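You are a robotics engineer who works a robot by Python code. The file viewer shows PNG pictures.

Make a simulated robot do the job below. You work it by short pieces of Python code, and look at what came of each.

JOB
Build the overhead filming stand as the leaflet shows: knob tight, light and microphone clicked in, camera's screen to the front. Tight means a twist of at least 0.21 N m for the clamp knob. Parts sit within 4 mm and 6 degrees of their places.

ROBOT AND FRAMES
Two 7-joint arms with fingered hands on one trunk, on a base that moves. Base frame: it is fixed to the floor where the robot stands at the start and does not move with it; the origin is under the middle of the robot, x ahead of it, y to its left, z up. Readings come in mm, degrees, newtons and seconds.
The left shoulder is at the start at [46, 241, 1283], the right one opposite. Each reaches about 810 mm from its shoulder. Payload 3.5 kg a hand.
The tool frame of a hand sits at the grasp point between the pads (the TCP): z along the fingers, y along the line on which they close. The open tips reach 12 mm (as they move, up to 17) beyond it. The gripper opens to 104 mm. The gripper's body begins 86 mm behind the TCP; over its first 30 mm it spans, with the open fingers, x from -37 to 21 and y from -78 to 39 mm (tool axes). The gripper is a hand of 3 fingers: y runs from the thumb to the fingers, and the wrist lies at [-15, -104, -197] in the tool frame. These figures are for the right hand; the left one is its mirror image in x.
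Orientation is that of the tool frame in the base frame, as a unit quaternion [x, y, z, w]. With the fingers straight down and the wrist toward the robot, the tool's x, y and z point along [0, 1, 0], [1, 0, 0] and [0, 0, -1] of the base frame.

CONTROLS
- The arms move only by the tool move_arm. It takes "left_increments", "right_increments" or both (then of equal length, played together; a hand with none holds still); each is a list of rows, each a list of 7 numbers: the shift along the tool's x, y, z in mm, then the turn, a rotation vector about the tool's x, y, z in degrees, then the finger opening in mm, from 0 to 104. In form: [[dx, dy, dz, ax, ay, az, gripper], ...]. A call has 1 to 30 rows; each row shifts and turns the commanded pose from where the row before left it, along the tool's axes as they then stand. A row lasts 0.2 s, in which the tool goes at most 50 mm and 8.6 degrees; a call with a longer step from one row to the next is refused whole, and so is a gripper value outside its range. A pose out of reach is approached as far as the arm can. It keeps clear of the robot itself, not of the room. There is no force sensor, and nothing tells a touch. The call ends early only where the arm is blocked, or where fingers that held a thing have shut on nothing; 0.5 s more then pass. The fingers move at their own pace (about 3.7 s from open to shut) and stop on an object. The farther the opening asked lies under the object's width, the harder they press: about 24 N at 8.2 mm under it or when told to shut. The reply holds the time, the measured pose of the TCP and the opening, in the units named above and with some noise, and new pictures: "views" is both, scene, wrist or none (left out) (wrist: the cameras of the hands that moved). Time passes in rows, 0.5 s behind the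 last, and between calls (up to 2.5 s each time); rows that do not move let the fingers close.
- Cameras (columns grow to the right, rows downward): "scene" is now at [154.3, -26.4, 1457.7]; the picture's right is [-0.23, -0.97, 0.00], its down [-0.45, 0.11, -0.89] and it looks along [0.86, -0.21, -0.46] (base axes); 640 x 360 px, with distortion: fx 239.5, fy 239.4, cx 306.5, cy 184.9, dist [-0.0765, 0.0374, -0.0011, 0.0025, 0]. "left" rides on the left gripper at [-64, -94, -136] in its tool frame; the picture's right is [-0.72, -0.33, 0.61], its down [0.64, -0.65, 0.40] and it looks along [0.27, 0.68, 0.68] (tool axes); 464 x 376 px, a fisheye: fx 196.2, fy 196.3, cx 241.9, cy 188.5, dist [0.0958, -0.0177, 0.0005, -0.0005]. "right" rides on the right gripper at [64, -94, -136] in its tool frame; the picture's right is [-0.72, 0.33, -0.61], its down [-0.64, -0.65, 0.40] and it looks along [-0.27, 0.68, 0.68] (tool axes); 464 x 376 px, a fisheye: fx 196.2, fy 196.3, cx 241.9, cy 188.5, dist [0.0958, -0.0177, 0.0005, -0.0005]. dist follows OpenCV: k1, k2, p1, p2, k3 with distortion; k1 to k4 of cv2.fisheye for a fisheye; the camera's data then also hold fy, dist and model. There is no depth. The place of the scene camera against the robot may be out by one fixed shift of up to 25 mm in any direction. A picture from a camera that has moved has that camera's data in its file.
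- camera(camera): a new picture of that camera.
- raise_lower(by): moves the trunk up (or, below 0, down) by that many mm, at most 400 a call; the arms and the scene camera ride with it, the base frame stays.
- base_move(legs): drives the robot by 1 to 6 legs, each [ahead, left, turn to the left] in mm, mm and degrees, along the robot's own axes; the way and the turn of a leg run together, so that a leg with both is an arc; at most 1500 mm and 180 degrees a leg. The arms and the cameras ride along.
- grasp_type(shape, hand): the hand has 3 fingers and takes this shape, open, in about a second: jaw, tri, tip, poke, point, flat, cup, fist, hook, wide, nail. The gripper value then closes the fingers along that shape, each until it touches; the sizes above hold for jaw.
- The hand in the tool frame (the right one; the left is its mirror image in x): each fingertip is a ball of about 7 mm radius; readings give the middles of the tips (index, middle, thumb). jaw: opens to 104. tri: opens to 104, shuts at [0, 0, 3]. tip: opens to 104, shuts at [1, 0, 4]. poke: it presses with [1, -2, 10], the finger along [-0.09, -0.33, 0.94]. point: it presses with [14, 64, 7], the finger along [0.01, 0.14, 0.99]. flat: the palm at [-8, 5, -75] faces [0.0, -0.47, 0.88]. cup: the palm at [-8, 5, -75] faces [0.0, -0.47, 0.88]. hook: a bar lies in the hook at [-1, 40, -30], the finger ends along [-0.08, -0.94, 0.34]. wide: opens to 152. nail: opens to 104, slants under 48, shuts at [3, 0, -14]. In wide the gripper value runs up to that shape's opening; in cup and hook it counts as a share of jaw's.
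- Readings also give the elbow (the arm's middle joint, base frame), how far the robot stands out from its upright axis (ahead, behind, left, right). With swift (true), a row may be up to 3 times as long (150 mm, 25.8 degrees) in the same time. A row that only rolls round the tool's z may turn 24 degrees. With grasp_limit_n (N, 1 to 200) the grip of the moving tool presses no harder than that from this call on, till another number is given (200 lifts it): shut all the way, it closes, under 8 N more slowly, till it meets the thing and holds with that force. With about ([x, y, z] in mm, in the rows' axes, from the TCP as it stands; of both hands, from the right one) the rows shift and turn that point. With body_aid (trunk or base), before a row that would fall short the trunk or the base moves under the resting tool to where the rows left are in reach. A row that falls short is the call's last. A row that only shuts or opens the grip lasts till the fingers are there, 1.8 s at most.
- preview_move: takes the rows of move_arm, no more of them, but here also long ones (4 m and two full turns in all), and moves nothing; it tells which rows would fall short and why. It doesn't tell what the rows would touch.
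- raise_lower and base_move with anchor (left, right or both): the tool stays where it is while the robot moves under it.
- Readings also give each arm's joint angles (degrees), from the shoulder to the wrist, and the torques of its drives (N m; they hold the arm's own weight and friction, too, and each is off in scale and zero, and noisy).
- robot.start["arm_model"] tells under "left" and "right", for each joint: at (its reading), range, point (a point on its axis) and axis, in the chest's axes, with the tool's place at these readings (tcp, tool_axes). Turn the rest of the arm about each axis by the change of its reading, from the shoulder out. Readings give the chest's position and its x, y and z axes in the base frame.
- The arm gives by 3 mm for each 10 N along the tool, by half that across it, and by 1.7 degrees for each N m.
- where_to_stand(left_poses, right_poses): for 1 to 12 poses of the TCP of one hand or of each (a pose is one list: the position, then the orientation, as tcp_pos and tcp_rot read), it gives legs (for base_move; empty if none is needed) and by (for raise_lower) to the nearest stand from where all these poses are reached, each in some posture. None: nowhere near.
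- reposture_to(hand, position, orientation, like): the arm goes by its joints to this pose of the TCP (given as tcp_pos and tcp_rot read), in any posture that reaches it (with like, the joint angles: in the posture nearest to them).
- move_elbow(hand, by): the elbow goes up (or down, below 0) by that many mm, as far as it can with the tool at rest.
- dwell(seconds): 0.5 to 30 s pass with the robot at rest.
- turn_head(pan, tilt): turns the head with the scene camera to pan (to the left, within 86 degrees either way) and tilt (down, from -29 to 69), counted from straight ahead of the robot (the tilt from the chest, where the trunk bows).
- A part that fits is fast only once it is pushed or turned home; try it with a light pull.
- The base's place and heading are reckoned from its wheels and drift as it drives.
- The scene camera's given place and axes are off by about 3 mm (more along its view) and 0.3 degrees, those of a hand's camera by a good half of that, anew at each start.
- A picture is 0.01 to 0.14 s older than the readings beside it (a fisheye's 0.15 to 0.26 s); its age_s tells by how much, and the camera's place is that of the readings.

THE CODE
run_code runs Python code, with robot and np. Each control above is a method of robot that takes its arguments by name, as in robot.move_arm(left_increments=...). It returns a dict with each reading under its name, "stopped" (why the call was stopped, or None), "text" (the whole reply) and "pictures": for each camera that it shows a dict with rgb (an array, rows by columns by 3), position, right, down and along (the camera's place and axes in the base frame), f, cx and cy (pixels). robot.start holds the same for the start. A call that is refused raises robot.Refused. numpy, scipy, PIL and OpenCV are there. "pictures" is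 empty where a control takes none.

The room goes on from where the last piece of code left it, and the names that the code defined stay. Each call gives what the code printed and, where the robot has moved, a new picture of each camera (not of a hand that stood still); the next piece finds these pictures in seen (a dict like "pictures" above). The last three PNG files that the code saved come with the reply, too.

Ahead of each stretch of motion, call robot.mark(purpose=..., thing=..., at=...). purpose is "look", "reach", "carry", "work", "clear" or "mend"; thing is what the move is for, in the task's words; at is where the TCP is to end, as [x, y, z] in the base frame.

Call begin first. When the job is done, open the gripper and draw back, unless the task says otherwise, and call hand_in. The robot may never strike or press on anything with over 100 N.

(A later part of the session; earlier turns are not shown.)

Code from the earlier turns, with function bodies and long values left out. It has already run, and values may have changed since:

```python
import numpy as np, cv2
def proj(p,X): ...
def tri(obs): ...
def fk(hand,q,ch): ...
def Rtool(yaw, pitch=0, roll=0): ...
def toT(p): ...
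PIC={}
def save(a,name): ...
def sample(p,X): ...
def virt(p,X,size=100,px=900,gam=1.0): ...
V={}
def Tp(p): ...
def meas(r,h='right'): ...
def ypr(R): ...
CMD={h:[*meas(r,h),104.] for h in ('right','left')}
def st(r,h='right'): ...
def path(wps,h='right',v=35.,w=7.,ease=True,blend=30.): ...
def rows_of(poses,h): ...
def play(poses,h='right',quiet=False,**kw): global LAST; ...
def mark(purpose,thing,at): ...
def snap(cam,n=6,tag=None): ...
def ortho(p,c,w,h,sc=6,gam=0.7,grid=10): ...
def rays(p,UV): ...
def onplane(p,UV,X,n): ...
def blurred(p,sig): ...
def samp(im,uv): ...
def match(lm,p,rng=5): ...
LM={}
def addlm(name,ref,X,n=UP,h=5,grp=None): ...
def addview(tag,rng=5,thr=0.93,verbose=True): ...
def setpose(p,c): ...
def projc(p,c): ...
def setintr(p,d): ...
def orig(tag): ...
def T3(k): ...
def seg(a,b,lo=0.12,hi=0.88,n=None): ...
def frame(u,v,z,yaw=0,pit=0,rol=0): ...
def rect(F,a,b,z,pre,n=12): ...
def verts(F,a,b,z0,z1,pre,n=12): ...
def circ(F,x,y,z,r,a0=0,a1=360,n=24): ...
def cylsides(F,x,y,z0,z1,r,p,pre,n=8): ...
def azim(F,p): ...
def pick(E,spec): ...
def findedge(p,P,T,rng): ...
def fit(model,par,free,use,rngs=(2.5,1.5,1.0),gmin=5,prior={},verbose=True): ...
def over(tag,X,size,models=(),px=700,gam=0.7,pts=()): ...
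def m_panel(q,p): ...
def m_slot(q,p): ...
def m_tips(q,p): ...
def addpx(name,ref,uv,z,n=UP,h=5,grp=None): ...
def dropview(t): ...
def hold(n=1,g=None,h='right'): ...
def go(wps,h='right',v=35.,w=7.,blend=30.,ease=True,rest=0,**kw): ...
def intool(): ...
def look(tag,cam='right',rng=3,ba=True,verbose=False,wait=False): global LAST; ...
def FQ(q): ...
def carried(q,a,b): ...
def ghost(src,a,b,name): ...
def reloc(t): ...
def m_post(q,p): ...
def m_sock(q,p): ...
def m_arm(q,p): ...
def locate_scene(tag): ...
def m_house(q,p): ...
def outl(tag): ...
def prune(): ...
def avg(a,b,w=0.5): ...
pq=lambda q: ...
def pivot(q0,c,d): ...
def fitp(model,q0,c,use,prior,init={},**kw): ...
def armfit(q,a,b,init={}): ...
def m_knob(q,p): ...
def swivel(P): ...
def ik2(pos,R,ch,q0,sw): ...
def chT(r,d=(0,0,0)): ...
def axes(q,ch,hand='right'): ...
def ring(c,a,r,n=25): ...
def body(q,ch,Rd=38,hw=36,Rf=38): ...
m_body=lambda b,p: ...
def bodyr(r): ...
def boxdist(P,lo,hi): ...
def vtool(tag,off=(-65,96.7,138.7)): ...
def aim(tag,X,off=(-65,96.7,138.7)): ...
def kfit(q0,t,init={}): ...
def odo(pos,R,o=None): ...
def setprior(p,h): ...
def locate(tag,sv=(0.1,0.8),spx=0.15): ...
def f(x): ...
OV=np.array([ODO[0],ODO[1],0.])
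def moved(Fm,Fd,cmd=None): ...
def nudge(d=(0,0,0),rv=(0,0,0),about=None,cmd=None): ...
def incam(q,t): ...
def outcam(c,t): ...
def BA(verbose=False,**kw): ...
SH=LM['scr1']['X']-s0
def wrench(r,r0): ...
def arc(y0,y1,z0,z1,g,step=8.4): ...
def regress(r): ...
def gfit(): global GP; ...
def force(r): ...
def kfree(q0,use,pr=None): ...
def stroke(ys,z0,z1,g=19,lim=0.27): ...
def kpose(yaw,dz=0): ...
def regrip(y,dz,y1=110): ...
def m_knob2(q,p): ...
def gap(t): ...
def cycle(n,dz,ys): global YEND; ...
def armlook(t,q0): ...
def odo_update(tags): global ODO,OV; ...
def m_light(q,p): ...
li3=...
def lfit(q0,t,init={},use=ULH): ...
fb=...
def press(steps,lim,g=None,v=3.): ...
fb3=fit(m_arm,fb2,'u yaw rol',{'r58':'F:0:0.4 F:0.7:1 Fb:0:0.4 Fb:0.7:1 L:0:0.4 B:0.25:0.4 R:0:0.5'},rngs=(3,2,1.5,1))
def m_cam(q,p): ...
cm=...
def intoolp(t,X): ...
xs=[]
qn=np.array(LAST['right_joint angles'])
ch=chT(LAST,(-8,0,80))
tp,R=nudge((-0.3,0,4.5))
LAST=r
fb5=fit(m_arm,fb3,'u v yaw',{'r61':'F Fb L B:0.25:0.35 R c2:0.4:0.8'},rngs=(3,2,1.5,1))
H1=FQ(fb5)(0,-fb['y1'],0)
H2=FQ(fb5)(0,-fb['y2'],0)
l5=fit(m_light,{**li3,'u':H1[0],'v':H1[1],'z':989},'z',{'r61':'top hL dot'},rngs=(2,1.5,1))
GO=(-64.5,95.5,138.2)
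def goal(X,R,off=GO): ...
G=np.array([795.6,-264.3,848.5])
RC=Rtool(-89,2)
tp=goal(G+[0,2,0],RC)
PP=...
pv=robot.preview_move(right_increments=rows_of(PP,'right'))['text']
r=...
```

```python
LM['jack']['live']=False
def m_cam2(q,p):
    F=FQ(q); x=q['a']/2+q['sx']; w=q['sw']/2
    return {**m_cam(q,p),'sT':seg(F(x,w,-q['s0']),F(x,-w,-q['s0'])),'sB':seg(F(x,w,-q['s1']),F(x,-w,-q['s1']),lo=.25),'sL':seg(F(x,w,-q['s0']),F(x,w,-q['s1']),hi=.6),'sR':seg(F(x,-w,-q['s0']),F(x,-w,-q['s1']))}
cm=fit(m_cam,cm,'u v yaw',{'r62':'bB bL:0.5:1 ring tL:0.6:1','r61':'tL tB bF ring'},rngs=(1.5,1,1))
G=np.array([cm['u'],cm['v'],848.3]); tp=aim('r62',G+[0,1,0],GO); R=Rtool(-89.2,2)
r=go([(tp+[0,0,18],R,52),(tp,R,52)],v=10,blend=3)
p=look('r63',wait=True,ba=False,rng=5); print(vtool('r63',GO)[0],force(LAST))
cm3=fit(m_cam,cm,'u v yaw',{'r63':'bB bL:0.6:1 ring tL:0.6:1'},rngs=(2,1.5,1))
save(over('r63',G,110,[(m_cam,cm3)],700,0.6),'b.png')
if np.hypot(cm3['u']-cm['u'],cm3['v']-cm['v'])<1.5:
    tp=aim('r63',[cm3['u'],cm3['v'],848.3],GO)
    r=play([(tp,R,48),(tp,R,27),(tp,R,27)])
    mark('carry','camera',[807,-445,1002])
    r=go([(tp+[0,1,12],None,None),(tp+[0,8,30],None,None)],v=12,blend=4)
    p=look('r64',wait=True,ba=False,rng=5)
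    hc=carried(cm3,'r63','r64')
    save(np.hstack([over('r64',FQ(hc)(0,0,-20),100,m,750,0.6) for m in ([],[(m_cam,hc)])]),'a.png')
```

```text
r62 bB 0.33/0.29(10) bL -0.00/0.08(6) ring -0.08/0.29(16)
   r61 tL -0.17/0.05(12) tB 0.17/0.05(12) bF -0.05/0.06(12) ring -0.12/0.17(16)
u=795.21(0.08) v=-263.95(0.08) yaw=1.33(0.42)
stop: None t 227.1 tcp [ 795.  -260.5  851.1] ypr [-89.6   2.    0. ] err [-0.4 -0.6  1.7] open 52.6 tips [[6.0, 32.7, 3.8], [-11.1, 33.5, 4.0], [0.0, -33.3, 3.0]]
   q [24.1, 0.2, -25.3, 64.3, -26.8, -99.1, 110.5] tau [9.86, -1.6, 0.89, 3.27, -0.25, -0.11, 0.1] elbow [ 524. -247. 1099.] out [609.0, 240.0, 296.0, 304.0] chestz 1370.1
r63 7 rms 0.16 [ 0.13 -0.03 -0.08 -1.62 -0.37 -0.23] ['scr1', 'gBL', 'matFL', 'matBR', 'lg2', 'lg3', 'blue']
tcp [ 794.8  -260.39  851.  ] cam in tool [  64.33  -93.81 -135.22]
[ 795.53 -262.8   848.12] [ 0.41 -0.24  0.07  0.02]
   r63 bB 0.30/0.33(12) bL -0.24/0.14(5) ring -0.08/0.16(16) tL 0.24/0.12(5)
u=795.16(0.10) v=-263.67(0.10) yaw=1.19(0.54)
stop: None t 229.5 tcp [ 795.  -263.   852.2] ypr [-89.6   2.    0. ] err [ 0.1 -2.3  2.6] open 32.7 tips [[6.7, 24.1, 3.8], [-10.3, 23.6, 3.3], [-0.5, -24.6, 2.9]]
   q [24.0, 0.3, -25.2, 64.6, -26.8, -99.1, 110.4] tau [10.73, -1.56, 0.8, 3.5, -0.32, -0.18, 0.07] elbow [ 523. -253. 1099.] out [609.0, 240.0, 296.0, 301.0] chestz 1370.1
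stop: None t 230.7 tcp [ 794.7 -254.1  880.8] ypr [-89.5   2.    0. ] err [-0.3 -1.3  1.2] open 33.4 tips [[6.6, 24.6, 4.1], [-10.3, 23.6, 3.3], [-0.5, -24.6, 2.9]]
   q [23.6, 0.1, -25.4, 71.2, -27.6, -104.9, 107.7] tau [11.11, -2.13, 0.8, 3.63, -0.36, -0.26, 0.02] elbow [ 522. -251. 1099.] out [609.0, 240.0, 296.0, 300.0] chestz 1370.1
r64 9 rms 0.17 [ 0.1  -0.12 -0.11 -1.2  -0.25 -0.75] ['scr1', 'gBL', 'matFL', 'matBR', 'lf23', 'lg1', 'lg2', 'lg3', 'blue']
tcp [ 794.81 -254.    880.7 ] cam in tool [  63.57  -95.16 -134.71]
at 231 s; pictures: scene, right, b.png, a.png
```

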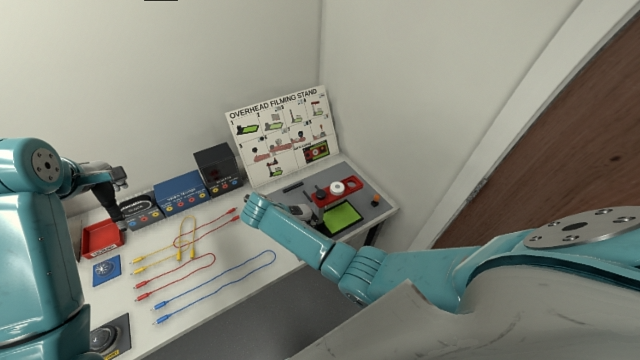

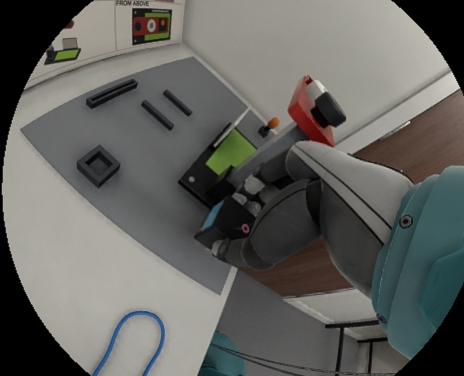

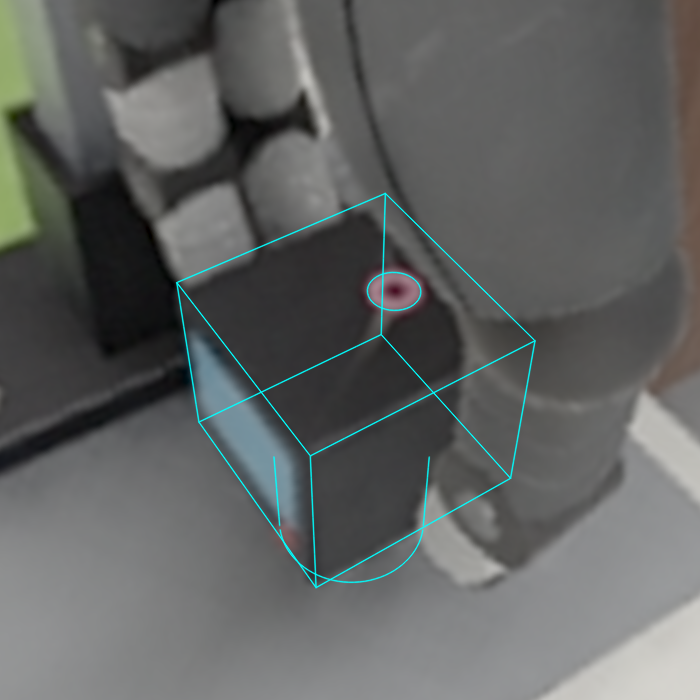

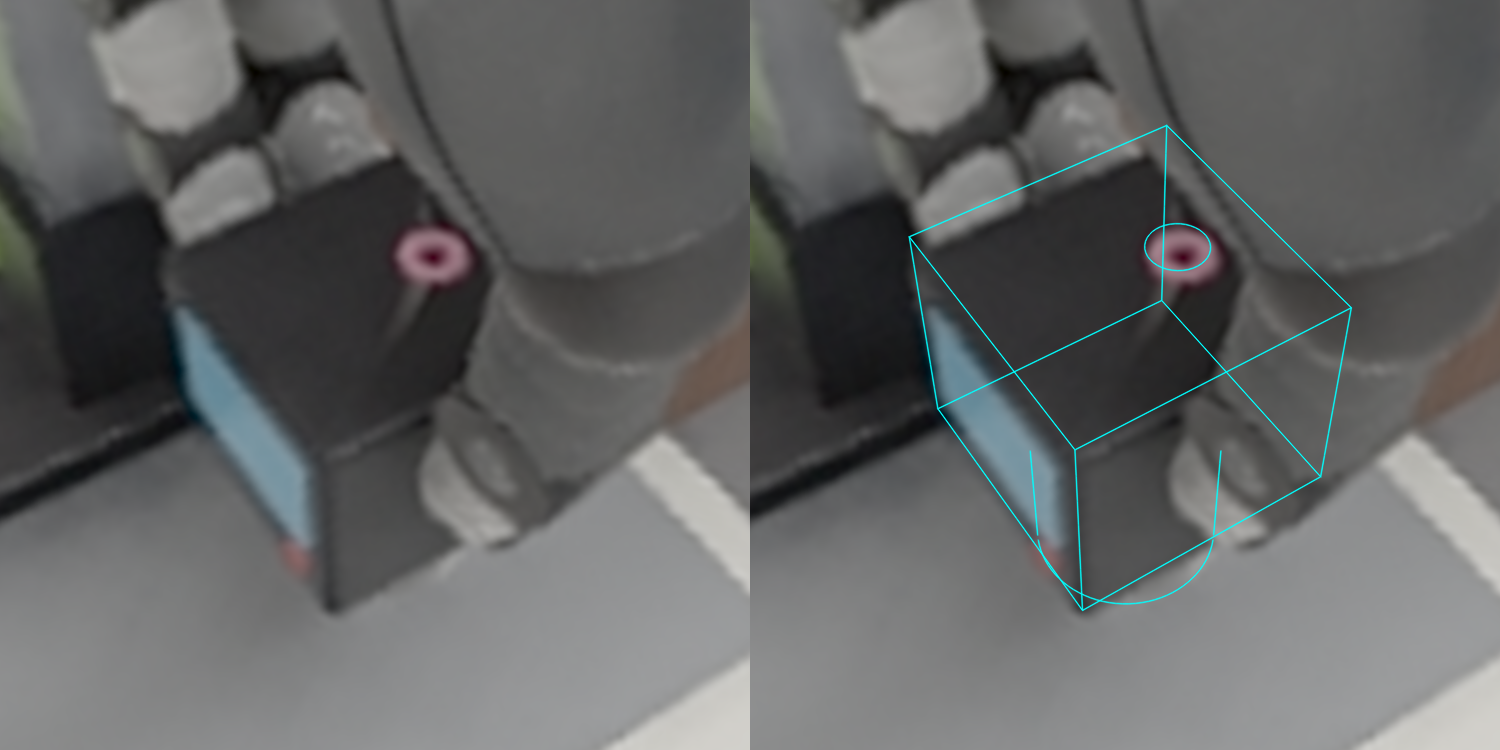

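```python
UCH='bB:0:0.6 bL:0.6:1 ring tL:0.6:1 tR:0.15:1'
def cfit(q0,t,init={},use=UCH,pr=None):
    q=fitp(m_cam,q0,FQ(q0)(0,0,-9),{t:use},pr or dict(rx=2,ry=2,rz=3,tx=3,ty=3,tz=0.6),init,rngs=(2,1.5,1)); pq(q); print('body bottom',FQ(q)(0,0,-q['h']),'lens',FQ(q)(0,0,-q['H'])); return q
# make the model match how its chamfered edges look from the hand
def m_cam(q,p):
    F=FQ(q); az=azim(F,p); c=q.get('c',0)
    return {**rect(F,q['a']-2*c,q['b']-2*c,0,'t'),**verts(F,q['a'],q['b'],0,-q['h'],'v'),**rect(F,q['a'],q['b'],-q['h'],'b'),'ring':circ(F,q['jx'],q['jy'],q['jz'],q['jr'],n=16),'nb':circ(F,0,0,-q['H'],q['r'],az-80,az+80,16),**cylsides(F,0,0,-q['h'],-q['H'],q['r'],p,'n',6)}
cm4=fit(m_cam,{**cm3,'c':0.7,'z':856.8,'jz':0.6,'h':34},'u v z yaw a b c h jx jy jz jr',{'r63':'bB:0:0.7 bL:0.6:1 ring tR:0.15:1','r62':'bB:0:0.7 bL:0.5:1 ring','r61':'bF ring','r2':'bB ring','r9':'tB:0.5:1 bR:0.75:1 ring','r8':'tB bR:0.75:1 ring','r13':'bF ring','r32':'bL ring'},rngs=(1.5,1,1))
hc=cfit(carried(cm4,'r63','r64'),'r64',dict(ty=1.),'bB:0:0.6 bL:0.6:1 ring tR:0.15:1')
tp,R=moved(FQ({**hc,'pit':hc['pit']*.6,'rol':hc['rol']*.6}),frame(H2[0],H2[1],H2[2]+56+9,179.9,0.7,-0.8)); print(tp,ypr(R))
PP=path([([797,-235,930],Rtool(-75,2),None),([797,-235,1000],Rtool(-40,2),None),([800,-272,1058],Rtool(-5,2),None),([805,-395,1060],Rtool(60,2),None),(tp+[0,0,16],R,None),(tp,R,None)],v=32,w=8.2,blend=10)
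pv=robot.preview_move(right_increments=rows_of(PP,'right'))['text']; print(len(PP),pv)
if pv.startswith('every row'):
    r=play(PP)
    p=look('r65',wait=True,ba=False,rng=5)
    hc2=carried(hc,'r64','r65')
    save(np.hstack([over('r65',H2+[0,0,25],120,m,800,0.6) for m in ([],[(m_cam,hc2),(m_arm,fb5)])]),'a.png')
```

```text
r63 bB 0.42/0.38(9) bL -0.09/0.17(5) ring -0.05/0.22(16) tR -0.01/0.16(11)
   r62 bB 0.32/0.29(7) bL -0.10/0.11(6) ring -0.06/0.18(16)
   r61 bF -0.01/0.08(12) ring -0.12/0.10(16)
   r2 bB -0.21/0.08(12) ring 0.04/0.14(16)
   r9 tB 0.05/0.08(6) bR -0.02/0.08(3) ring 0.06/0.10(16)
   r8 tB -0.03/0.06(12) bR 0.01/0.12(3) ring 0.04/0.08(16)
   r13 bF 0.01/0.07(12) ring -0.02/0.17(16)
   r32 bL 0.09/0.05(12) ring -0.02/0.07(16)
u=795.11(0.07) v=-263.69(0.09) z=854.42(0.57) yaw=1.27(0.25) a=38.93(0.24) b=39.52(0.38) c=-1.64(0.33) h=31.36(0.88) jx=-7.72(0.08) jy=-0.07(0.12) jz=3.32(0.57) jr=4.12(0.03)
   r64 bB -0.15/0.27(6) bL 0.06/0.15(5) ring 0.05/0.12(16) tR -0.02/0.24(11)
rx=-1.00(0.51) ry=3.78(0.49) rz=-2.69(0.91) tx=-0.22(0.21) ty=1.61(0.32) tz=-0.03(0.41)
{'u': 794.78, 'v': -254.09, 'z': 883.39, 'yaw': -1.42, 'pit': 3.78, 'rol': -0.93}
body bottom [ 792.7  -254.55  852.1 ] lens [ 791.04 -254.92  827.11]
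[ 804.53 -445.77 1033.73] [92.07  2.3   1.56]
24 every row is in reach
right fingertips at the last pose, as now bent (base frame): [[887.0, -165.0, 1032.0], [903.0, -160.0, 1032.0], [909.0, -211.0, 1031.0]]
stop: None t 236.4 tcp [ 803.3 -446.2 1036. ] ypr [91.7  2.3  1.5] err [-1.2 -0.5  2.3] open 33.4 tips [[6.6, 24.6, 4.1], [-10.3, 23.6, 3.3], [0.5, -26.5, 3.4]]
   q [49.8, 46.9, -29.0, 49.5, 90.3, -101.2, -100.4] tau [11.88, 8.8, 3.35, 2.3, 0.58, -0.18, 0.11] elbow [ 560. -473. 1240.] out [609.0, 240.0, 296.0, 588.0] chestz 1370.0
r65 15 rms 0.09 [ 0.04  0.02 -0.13 -0.7   0.68 -0.86] 
tcp [ 803.54 -446.21 1036.  ] cam in tool [  60.95  -96.51 -135.26]
at 237 s; pictures: scene, right, a.png
```

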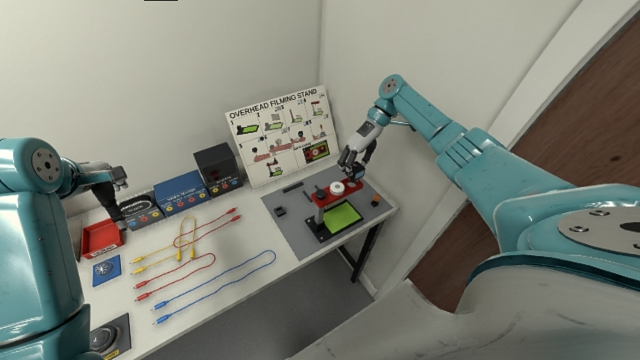

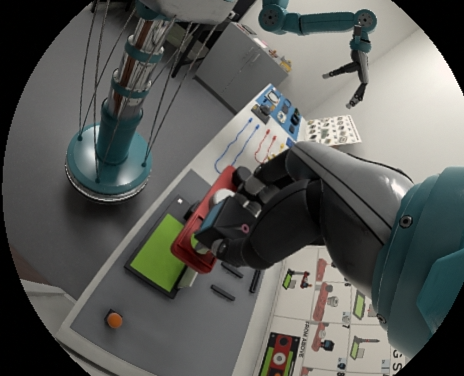

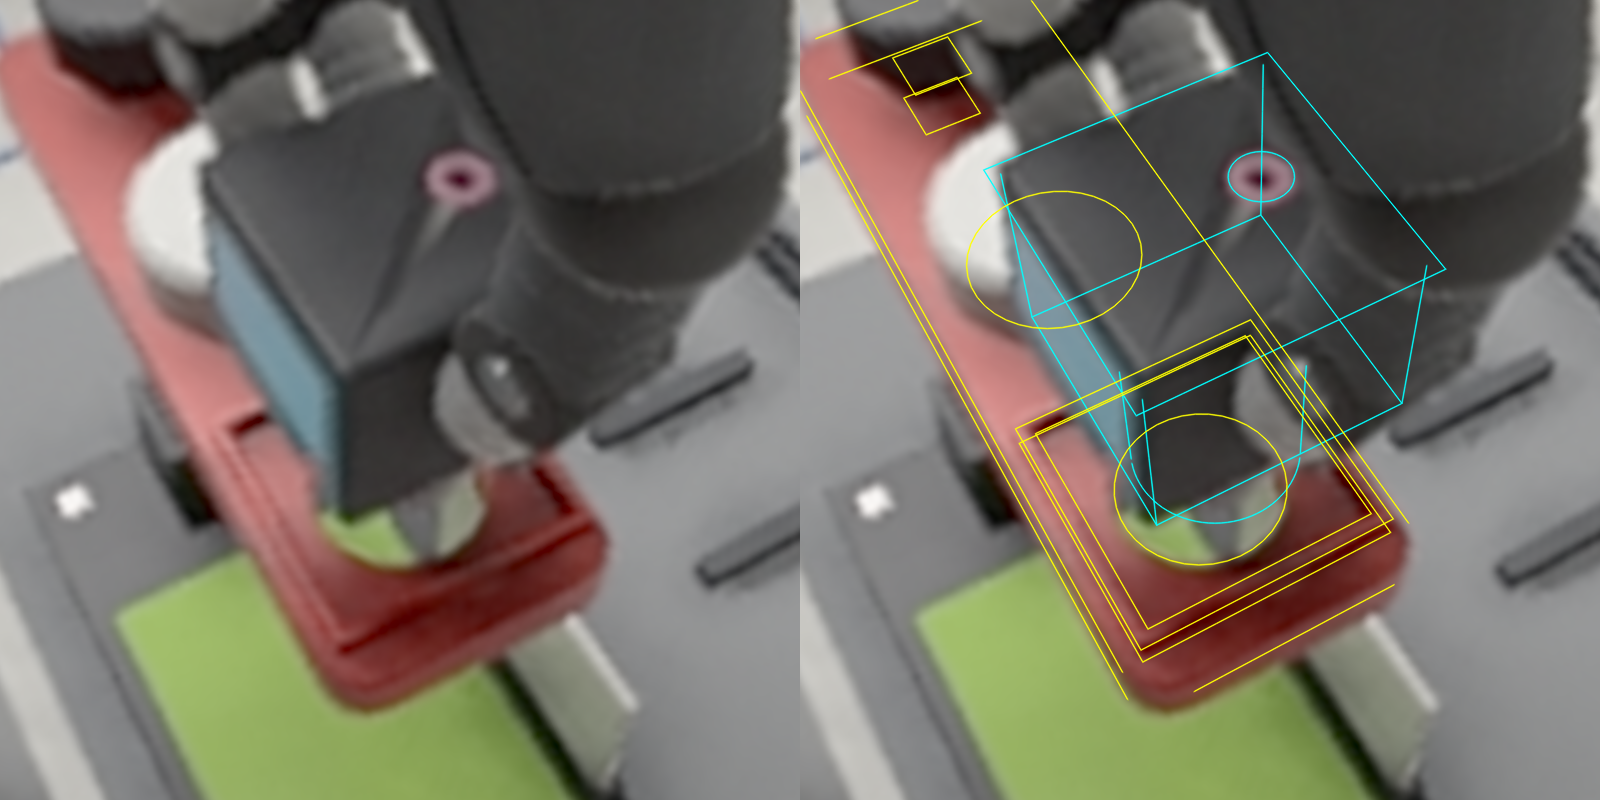

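```python
p=look('r66',wait=False,ba=False)
h0={**cm3,**{k:hc2[k] for k in 'u v z yaw pit rol'.split()}}; h0['z']+=3.3
h0=carried(h0,'r65','r66')
im=over('r66',(806,-447,1005),130,[],900,0.6); save(im,'a.png')
im=over('r66',(806,-447,1005),130,[(m_cam,h0),(m_arm,fb5)],900,0.6); save(im,'b.png')
print(UCH); print(p['position'])
```

```text
r66 15 rms 0.09 [ 0.03  0.03 -0.13 -0.74  0.65 -0.81] 
tcp [ 803.54 -446.21 1036.  ] cam in tool [  60.99  -96.47 -135.22]
bB:0:0.6 bL:0.6:1 ring tL:0.6:1 tR:0.15:1
[ 749.05 -549.82 1168.68]
at 237 s; pictures: a.png, b.png
```

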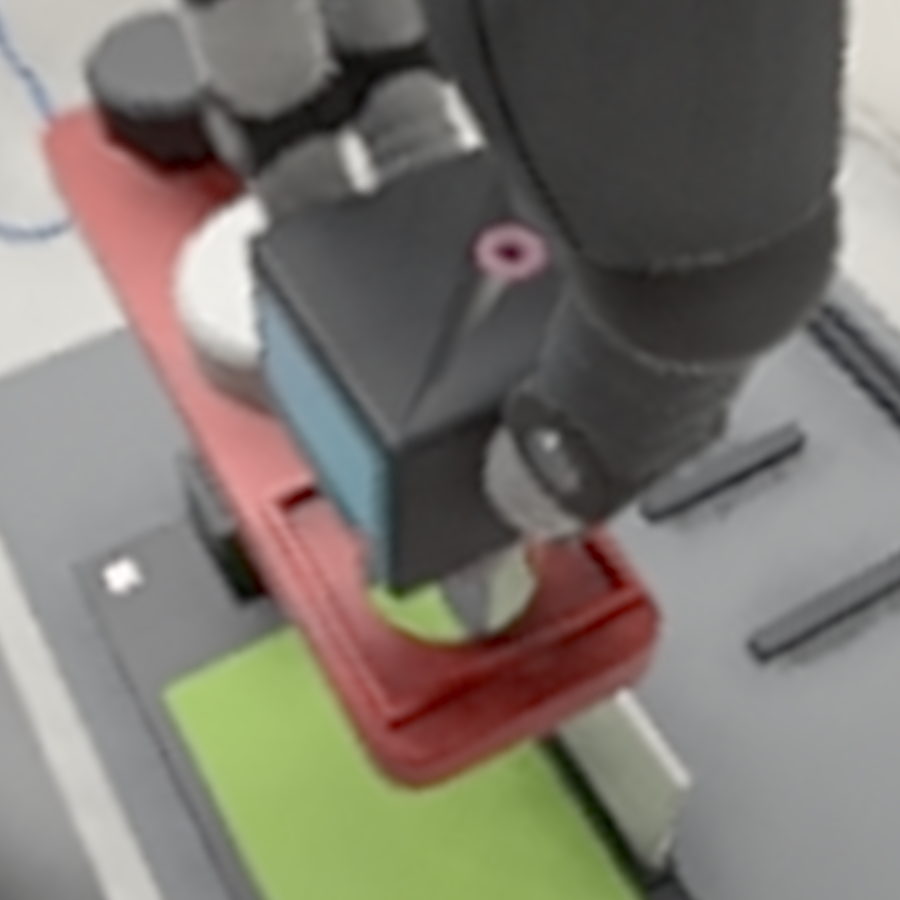

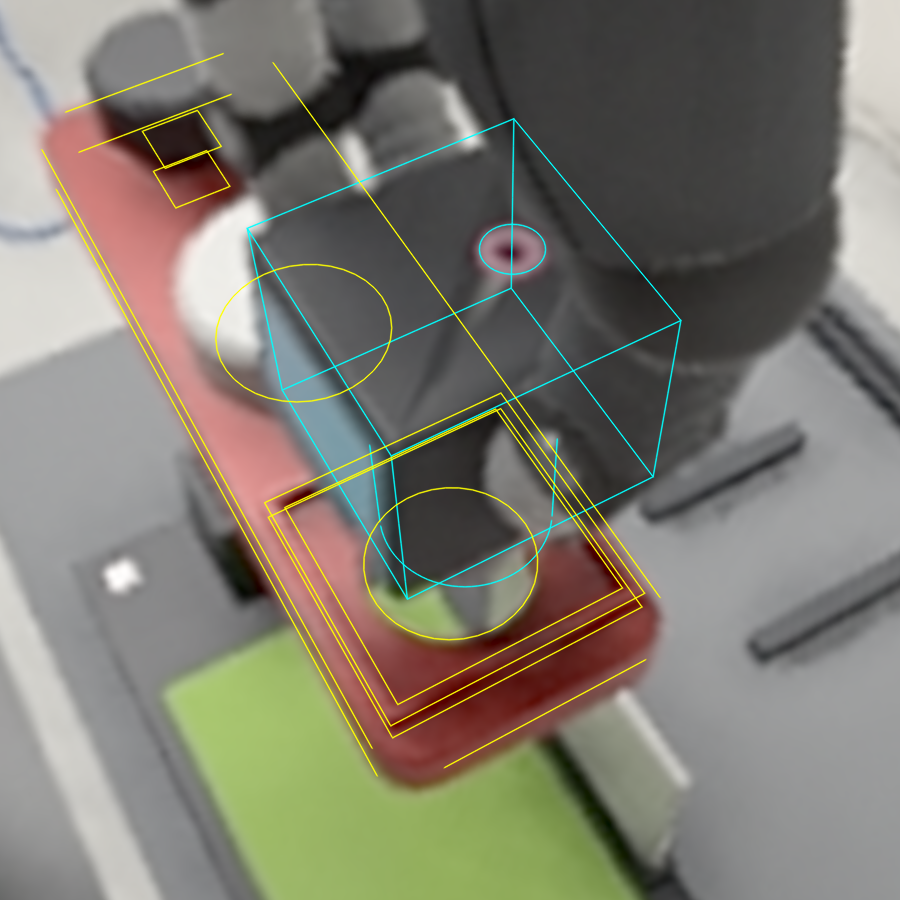

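```python
X=np.array([795,-264,838.])
for t in PIC:
    p=PIC[t]
    if t[0]=='r' and t[1:].isdigit() and int(t[1:])>=44:
        uv=proj(p,X)[0]; print(t,p['position'],np.linalg.norm(p['position']-X).round(),uv, p.get('tcp'))
```

```text
r44 [ 818.64 -212.2  1123.04] 291.0 [136.61 283.44] [ 806.03 -328.89  990.6 ]
r45 [ 778.83 -451.03 1126.04] 344.0 [198.77 226.57] [ 801.2  -332.61  994.6 ]
r46 [ 778.67 -450.84 1123.42] 342.0 [198.14 226.01] [ 801.88 -332.09  993.1 ]
r47 [ 789.08 -453.39 1125.2 ] 344.0 [199.99 229.05] [ 801.9  -333.04  995.6 ]
r48 [ 817.42 -211.34 1127.14] 295.0 [137.35 282.72] [ 808.07 -328.06  995.3 ]
r49 [ 768.6  -354.15 1155.17] 331.0 [ 51.75 234.46] [ 862.65 -423.44 1021.8 ]
r50 [ 762.28 -498.29 1135.09] 380.0 [ 31.62 140.83] [ 872.19 -533.11 1003.7 ]
r51 [ 761.72 -498.56 1059.47] 324.0 [ 24.81 104.27] [ 871.82 -533.63  928.5 ]
r52 [ 761.05 -500.41  985.12] 281.0 [21.1  52.73] [ 871.84 -532.9   854.1 ]
r53 [ 762.82 -501.41  962.  ] 270.0 [19.92 32.92] [ 873.74 -534.86  829.9 ]
r54 [ 761.09 -503.11 1003.91] 293.0 [21.11 65.88] [ 870.72 -537.79  871.  ]
r55 [ 699.52 -338.   1141.28] 326.0 [102.44 208.07] [ 805.5  -386.78 1010.  ]
r56 [ 697.81 -338.79 1135.76] 322.0 [103.15 205.65] [ 803.32 -388.71 1003.8 ]
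r57 [ 698.14 -340.03 1128.95] 316.0 [102.8  203.41] [ 804.22 -389.83  996.4 ]
r58 [ 698.65 -339.35 1115.83] 304.0 [102.63 200.53] [ 804.66 -389.45  985.  ]
r59 [ 700.05 -339.63 1121.3 ] 308.0 [102.88 201.76] [ 805.81 -388.45  988.8 ]
r60 [ 700.13 -339.64 1116.05] 303.0 [101.83 200.98] [ 806.75 -389.47  984.5 ]
r61 [ 699.91 -339.3  1195.47] 377.0 [100.08 219.17] [ 806.74 -387.48 1062.5 ]
r62 [ 859.62 -162.01 1009.39] 210.0 [214.18 236.76] [ 798.17 -261.34  877.2 ]
r63 [ 858.3  -161.49  982.94] 188.0 [227.15 227.83] [ 794.8  -260.39  851.  ]
r64 [ 857.54 -153.78 1012.09] 215.0 [213.87 229.39] [ 794.81 -254.    880.7 ]
r65 [ 749.09 -549.86 1168.72] 440.0 [207.17 188.1 ] [ 803.54 -446.21 1036.  ]
r66 [ 749.05 -549.82 1168.68] 439.0 [207.17 188.09] [ 803.54 -446.21 1036.  ]
at 237 s; pictures: none, as the robot has not moved
```

```python
ims=[over(t,X,100,[],450,0.6) for t in ['r44','r48','r45','r61','r62','r63']]
save(np.vstack([np.hstack(ims[:3]),np.hstack(ims[3:])]),'a.png')
h64=carried(h0,'r66','r64')
save(np.hstack([over('r63',X+[0,0,5],90,[],700,0.6),over('r64',FQ(h64)(0,0,-14),90,[],700,0.6)]),'b.png')
```

```text
at 237 s; pictures: a.png, b.png
```

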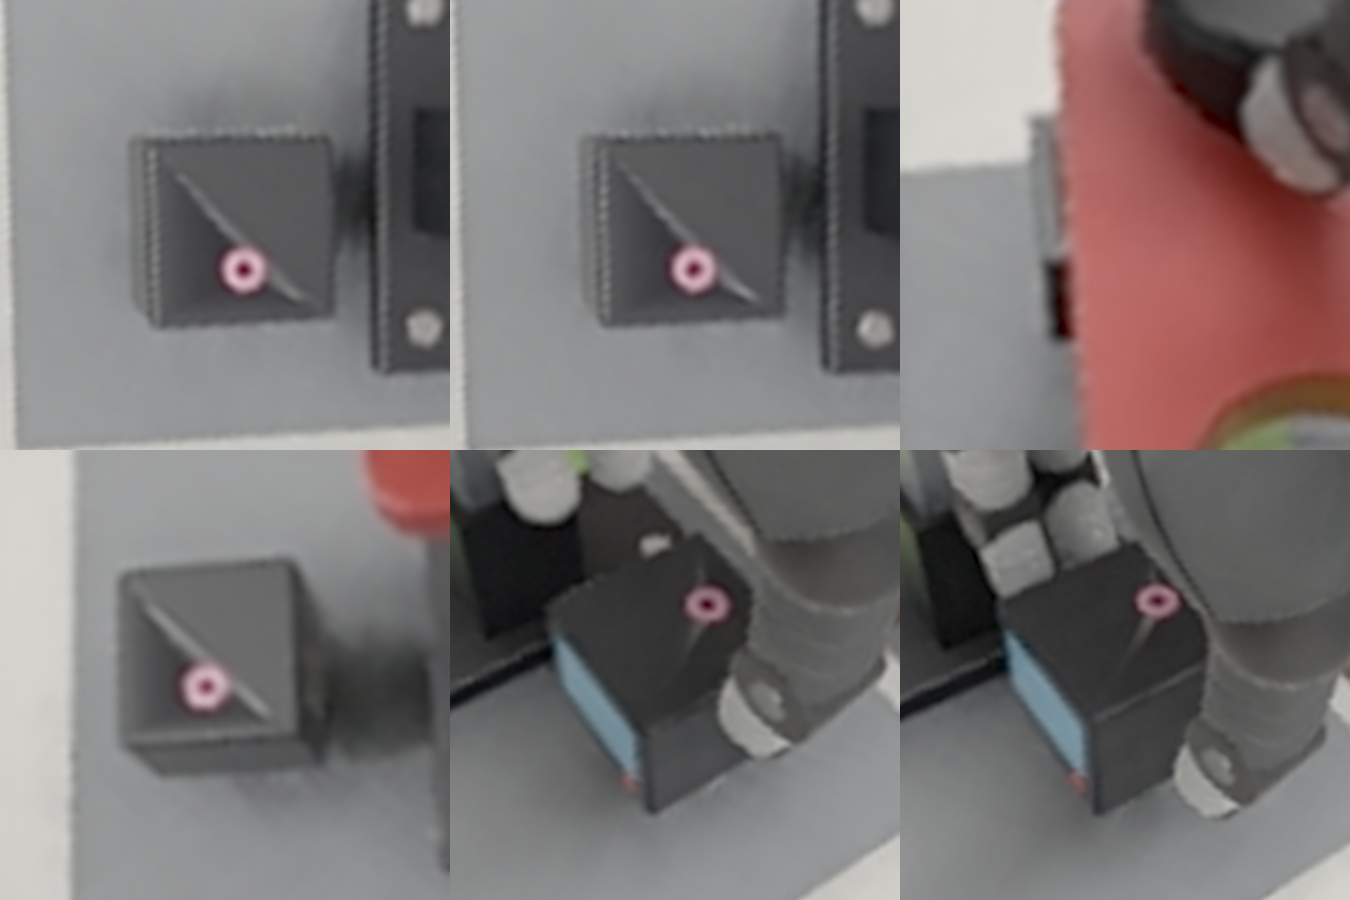

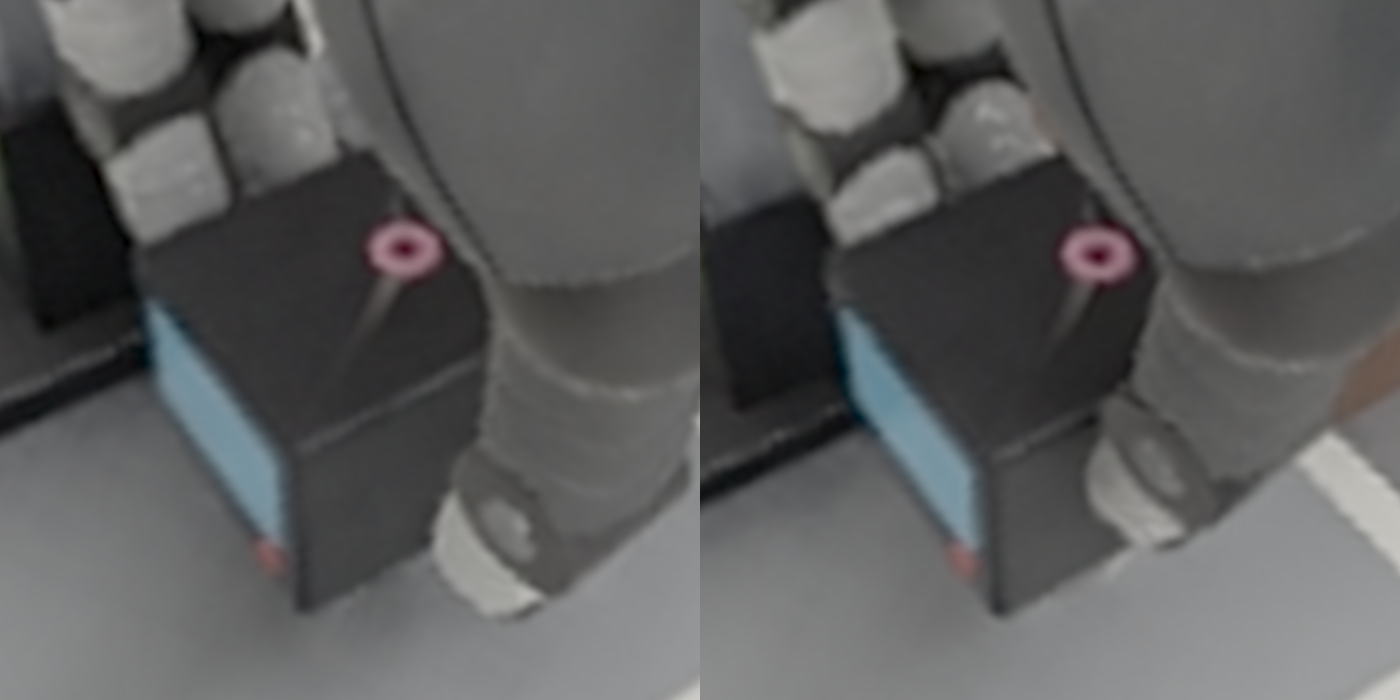

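```python
def m_cam2(q,p):
    F=FQ(q); a=q['a']/2; b=q['b']/2; h=q['h']; E=m_cam(q,p); x=a+0.3
    E.update(sT=seg(F(x,q['s0'],-q['s2']),F(x,q['s1'],-q['s2'])),sB=seg(F(x,q['s0'],-q['s3']),F(x,q['s1'],-q['s3']),hi=.7),sR=seg(F(x,q['s0'],-q['s2']),F(x,q['s0'],-q['s3']),lo=.2,hi=.8,n=8),sL=seg(F(x,q['s1'],-q['s2']),F(x,q['s1'],-q['s3']),lo=.2,hi=.8,n=8))
    E['tR']=seg(F(-a,-b+q['e1'],0),F(a,-b+q['e1'],0)); E['bL']=seg(F(-a,b-q['e2'],-h),F(a,b-q['e2'],-h),hi=.95,n=20); E['bB']=seg(F(a-q['e3'],b,-h),F(a-q['e3'],-b,-h),lo=.05,n=20)
    return E
c5={**cm3,**dict(s0=-16,s1=16,s2=6,s3=26,e1=0.5,e2=0.5,e3=0.5)}
save(np.hstack([over('r62',X+[0,0,5],80,[(m_cam2,c5)],700,0.6),over('r63',X+[0,0,5],80,[(m_cam2,c5)],700,0.6)]),'a.png')
a=np.asarray(PIC['r64']['rgb']); b=np.asarray(PIC['r66']['rgb']); c=np.asarray(PIC['r63']['rgb'])
def crop(im): return cv2.resize((255*(np.clip(im[170:260,195:275],0,255)/255.)**0.6).astype(np.uint8),None,fx=6,fy=6,interpolation=cv2.INTER_CUBIC)
save(np.hstack([crop(c),crop(a),crop(b)]),'b.png')
```

```text
at 237 s; pictures: a.png, b.png
```

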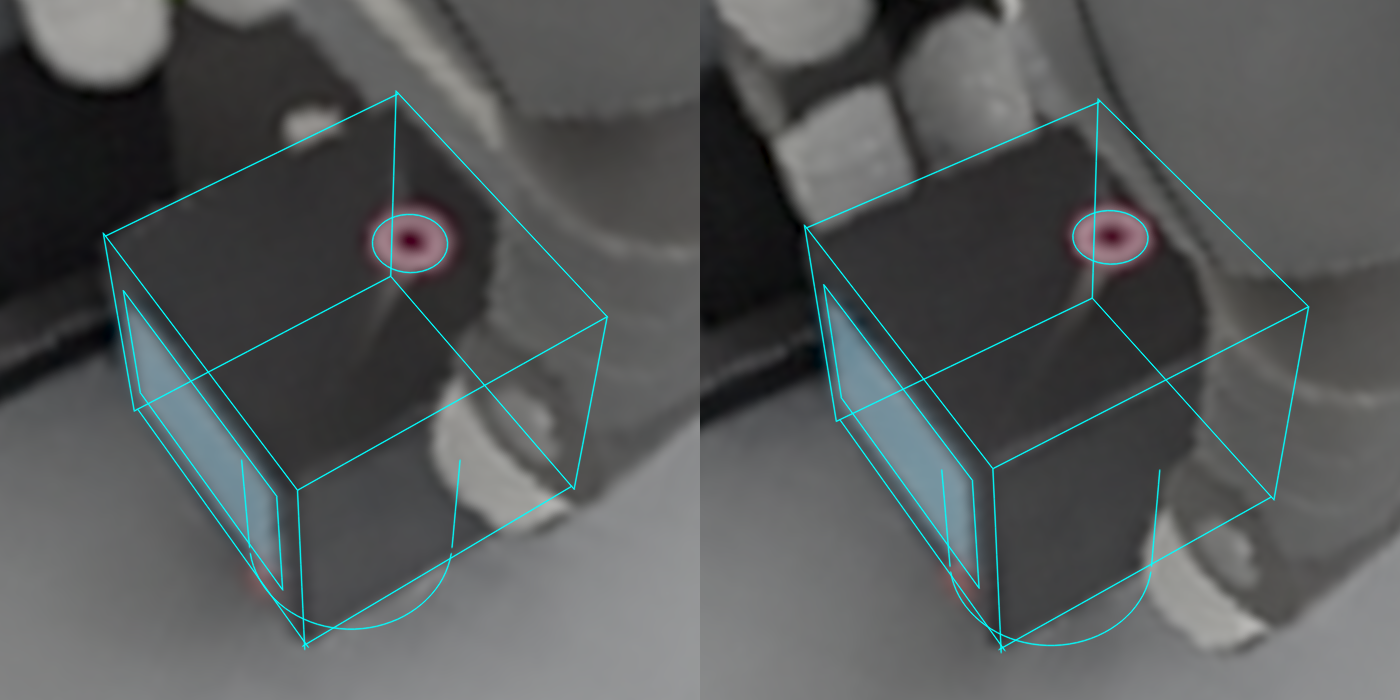

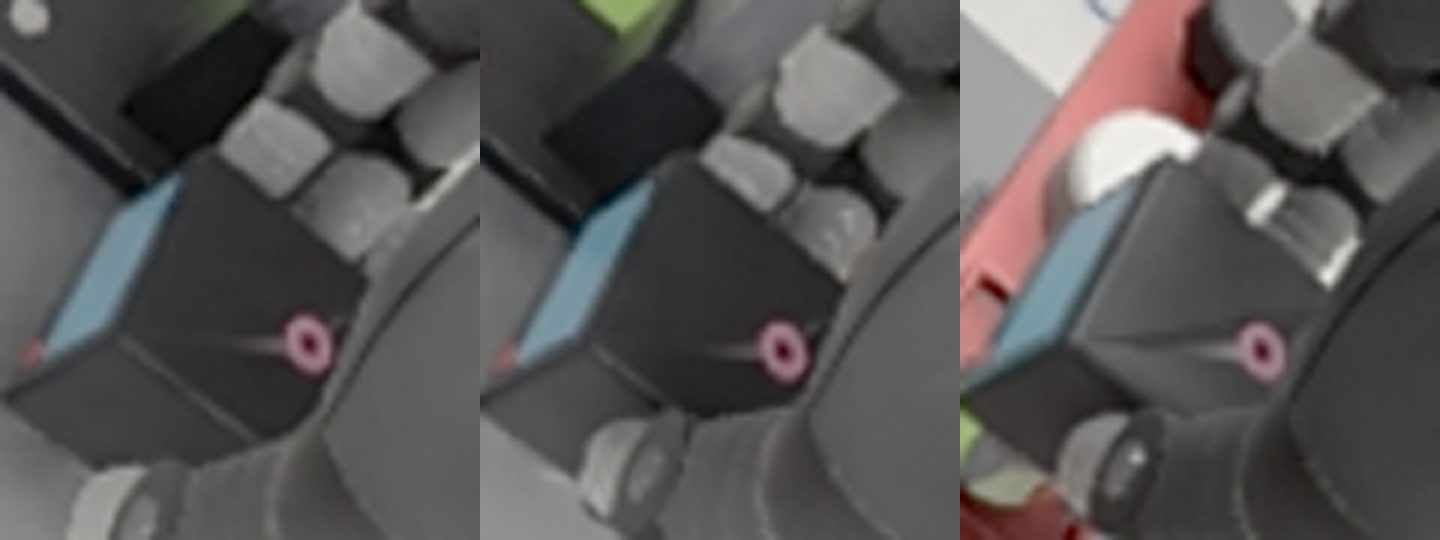

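```python
c5.update(s0=-15,s1=15.5,s2=6.5,s3=29,e1=1)
U5='sT sB sR sL tR:0.05:0.9 bL:0.5:1 ring'
c6=fit(m_cam2,c5,'s0 s1 s2 s3 e1 e2 jx jy jr',{'r63':U5},rngs=(2,1.5,1))
def led(t,uv0):
    im=np.asarray(PIC[t]['rgb'],float); x,y=np.round(uv0).astype(int); w=im[y-4:y+5,x-4:x+5]; s=np.clip(w[...,0]-(w[...,1]+w[...,2])/2-12,0,None); Y,Xx=np.mgrid[y-4:y+5,x-4:x+5]; return np.array([(s*Xx).sum(),(s*Y).sum()])/s.sum()
print(led('r63',(200,229)),led('r64',(199,229.5)))
g0=carried(c6,'r63','r64'); pq(g0)
g1=fitp(m_cam2,g0,FQ(g0)(0,0,-9),{'r64':U5},dict(rx=2,ry=2,rz=3,tx=3,ty=3,tz=0.6),rngs=(2,1.5,1)); pq(g1)
g2=carried(g1,'r64','r66'); pq(g2)
g3=fitp(m_cam2,g2,FQ(g2)(0,0,-9),{'r66':'sT sL tR:0.05:0.9 bL:0.5:1 ring'},dict(rx=1,ry=1,rz=1,tx=1,ty=1,tz=0.4),rngs=(1.5,1,1)); pq(g3)
for g in (g2,g3): print('body bottom',FQ(g)(0,0,-g['h']),'lens',FQ(g)(0,0,-g['H']))
save(np.hstack([over('r64',FQ(g1)(0,0,-14),80,[(m_cam2,g1)],700,0.6),over('r66',FQ(g3)(0,0,-14),80,[(m_cam2,g3)],700,0.6)]),'a.png')
for t in ['r63','r64','r66']: print(t,ypr(PIC[t]['Rt']), ypr(vtool(t,GO)[1]))
```

```text
r63 sT -0.00/0.09(12) sB 0.00/0.10(12) sR 0.00/0.12(8) sL 0.00/0.09(8) tR 0.01/0.12(11) bL -0.01/0.14(10) ring -0.01/0.11(16)
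s0=-16.78(0.31) s1=14.84(0.20) s2=6.40(0.25) s3=26.78(0.31) e1=1.29(0.14) e2=0.25(0.11) jx=-7.94(0.12) jy=-0.06(0.13) jr=4.16(0.09)
[199.84 228.39] [198.59 229.17]
{'u': 794.45, 'v': -255.83, 'z': 886.51, 'yaw': 1.22, 'pit': -0.0, 'rol': 0.07}
   r64 sT -0.05/0.15(12) sB -0.01/0.08(12) sR -0.03/0.17(8) sL 0.06/0.17(8) tR 0.02/0.19(11) bL -0.01/0.12(10) ring 0.01/0.07(16)
rx=-0.53(0.41) ry=0.20(0.28) rz=-0.29(0.23) tx=0.64(0.12) ty=1.78(0.24) tz=0.37(0.30)
{'u': 795.13, 'v': -253.97, 'z': 886.88, 'yaw': 0.93, 'pit': 0.21, 'rol': -0.45}
{'u': 806.46, 'v': -447.69, 'z': 1042.65, 'yaw': -177.94, 'pit': -1.15, 'rol': -0.83}
   r66 sT 0.11/0.14(12) sL 0.01/0.26(7) tR -0.17/0.31(10) bL 0.03/0.09(10) ring 0.01/0.16(16)
rx=0.04(0.43) ry=0.12(0.67) rz=-0.94(0.45) tx=0.08(0.16) ty=0.10(0.23) tz=-0.16(0.29)
{'u': 806.55, 'v': -447.6, 'z': 1042.49, 'yaw': -178.87, 'pit': -1.27, 'rol': -0.87}
body bottom [ 805.74 -447.21 1007.88] lens [ 805.29 -446.91  986.25]
body bottom [ 805.77 -447.08 1007.72] lens [ 805.28 -446.76  986.1 ]
r63 [-89.57   1.98   0.04] [-89.12   2.03   0.08]
r64 [-89.57   1.98   0.04] [-89.09   1.96   0.08]
r66 [91.68  2.34  1.47] [91.99  2.34  1.44]
at 237 s; pictures: a.png
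```

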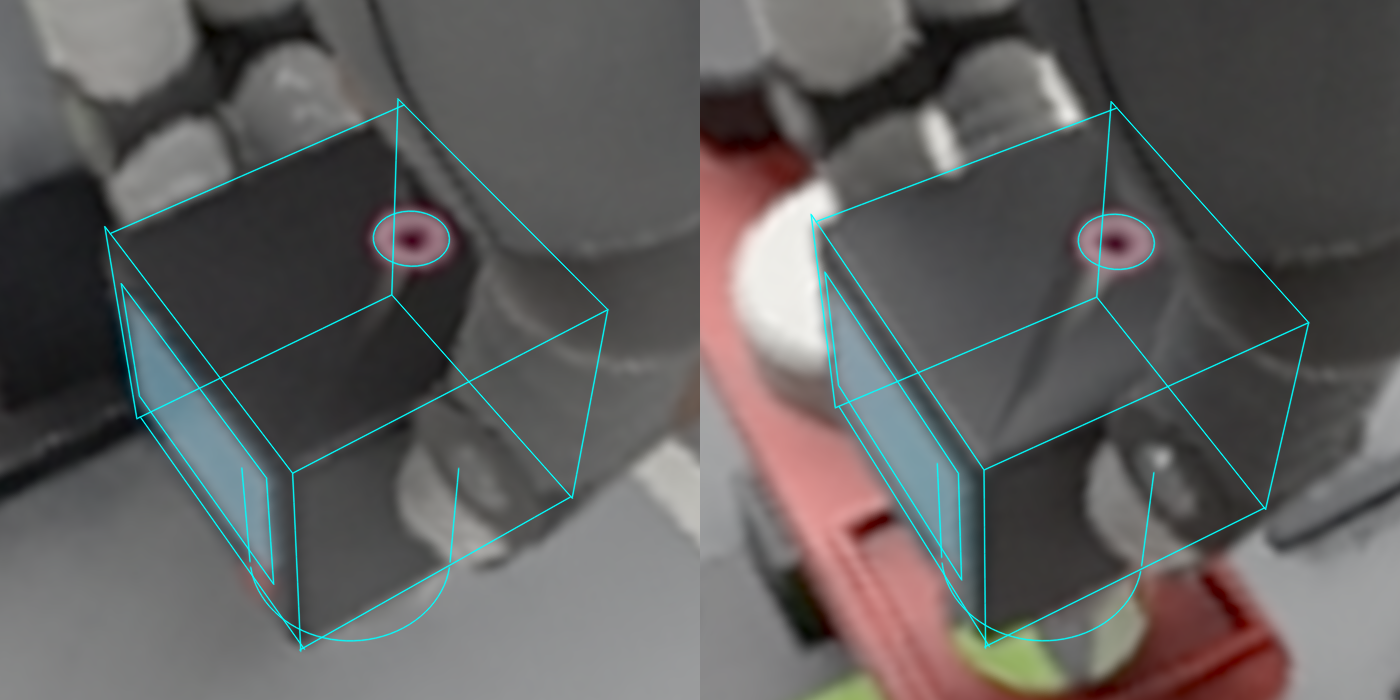

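```python
fb6=fitp(m_arm,fb5,H2,{'r66':'c2:0.42:0.85 Fb:0.3:1'},dict(tx=2,ty=2,rz=0.5),rngs=(1.5,1,1)); pq(fb6)
print(FQ(fb6)(0,-fb6['y2'],0))
save(np.hstack([over('r66',H2,80,[],700,0.6),over('r66',H2,80,[(m_arm,fb6)],700,0.6)]),'a.png')
```

```text
r66 c2 -0.07/0.24(15) Fb 0.05/0.27(16)
tx=-0.13(0.10) ty=0.03(0.14) rz=0.33(0.16)
{'u': 805.88, 'v': -332.28, 'z': 974.09, 'yaw': 0.23, 'pit': -1.96, 'rol': 0.8}
[ 806.39 -446.07  972.51]
at 237 s; pictures: a.png
```

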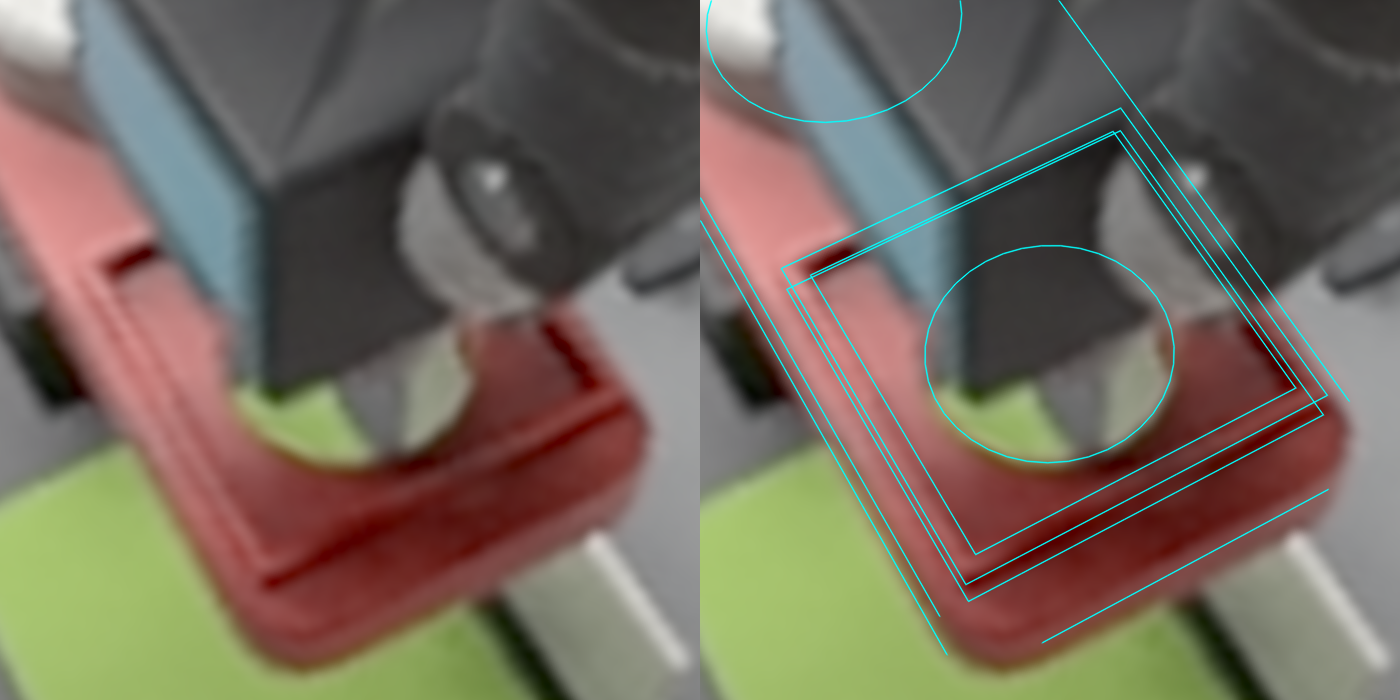

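```python
Fm=frame(805.75,-447.15,1007.8,181.5,-1.2,-0.85); Fd=frame(806.45,-446.15,983,180.2,0.2,-0.7)
tp,R=moved(Fm,Fd); print(tp,ypr(R))
mark('carry','camera',tp+[0,0,-10.5])
r=go([(tp+[0,0,14],R,None),(tp,R,None)],v=9,w=2,blend=5); print(force(r))
p=look('r67',wait=True,ba=False); print(force(LAST))
g4=carried(g3,'r66','r67'); g4=fitp(m_cam2,g4,FQ(g4)(0,0,-9),{'r67':'sT sB tR:0.05:0.9 bL:0.5:1 ring'},dict(rx=.5,ry=.5,rz=.5,tx=1,ty=1,tz=0.3),rngs=(1.5,1,1)); pq(g4); print(FQ(g4)(0,0,-g4['h']))
save(np.hstack([over('r67',H2+[0,0,15],90,[],700,0.6),over('r67',H2+[0,0,15],90,[(m_cam2,g4),(m_arm,fb6)],700,0.6)]),'a.png')
```

```text
[ 804.61 -444.7  1008.92] [90.82  2.14  0.16]
stop: None t 238.0 tcp [ 803.4 -444.8 1011.2] ypr [90.8  2.1  0. ] err [-1.2 -0.1  2.3] open 33.4 tips [[6.6, 24.6, 4.1], [-10.3, 23.6, 3.3], [0.3, -25.4, 2.5]]
   q [46.8, 46.2, -28.4, 48.9, 89.8, -97.3, -102.4] tau [11.77, 9.04, 3.25, 2.36, 0.6, -0.23, 0.12] elbow [ 557. -470. 1231.] out [609.0, 240.0, 296.0, 588.0] chestz 1370.0
[ 0.1   0.54 -1.68  0.04]
r67 16 rms 0.11 [-0.04  0.09 -0.06 -1.43  0.53 -0.62] 
tcp [ 803.42 -444.91 1011.4 ] cam in tool [  61.6   -96.32 -133.59]
[ 0.15  0.79 -1.89 -0.01]
   r67 sT 0.19/0.14(12) sB -0.05/0.10(12) tR -0.36/0.27(10) bL 0.25/0.15(10) ring 0.10/0.24(16)
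rx=-1.23(0.66) ry=0.58(0.33) rz=0.77(0.58) tx=-0.06(0.15) ty=-0.35(0.30) tz=0.60(0.38)
{'u': 805.91, 'v': -446.34, 'z': 1017.02, 'yaw': -179.22, 'pit': -0.44, 'rol': 0.65}
[ 805.65 -446.73  982.24]
at 239 s; pictures: scene, right, a.png
```

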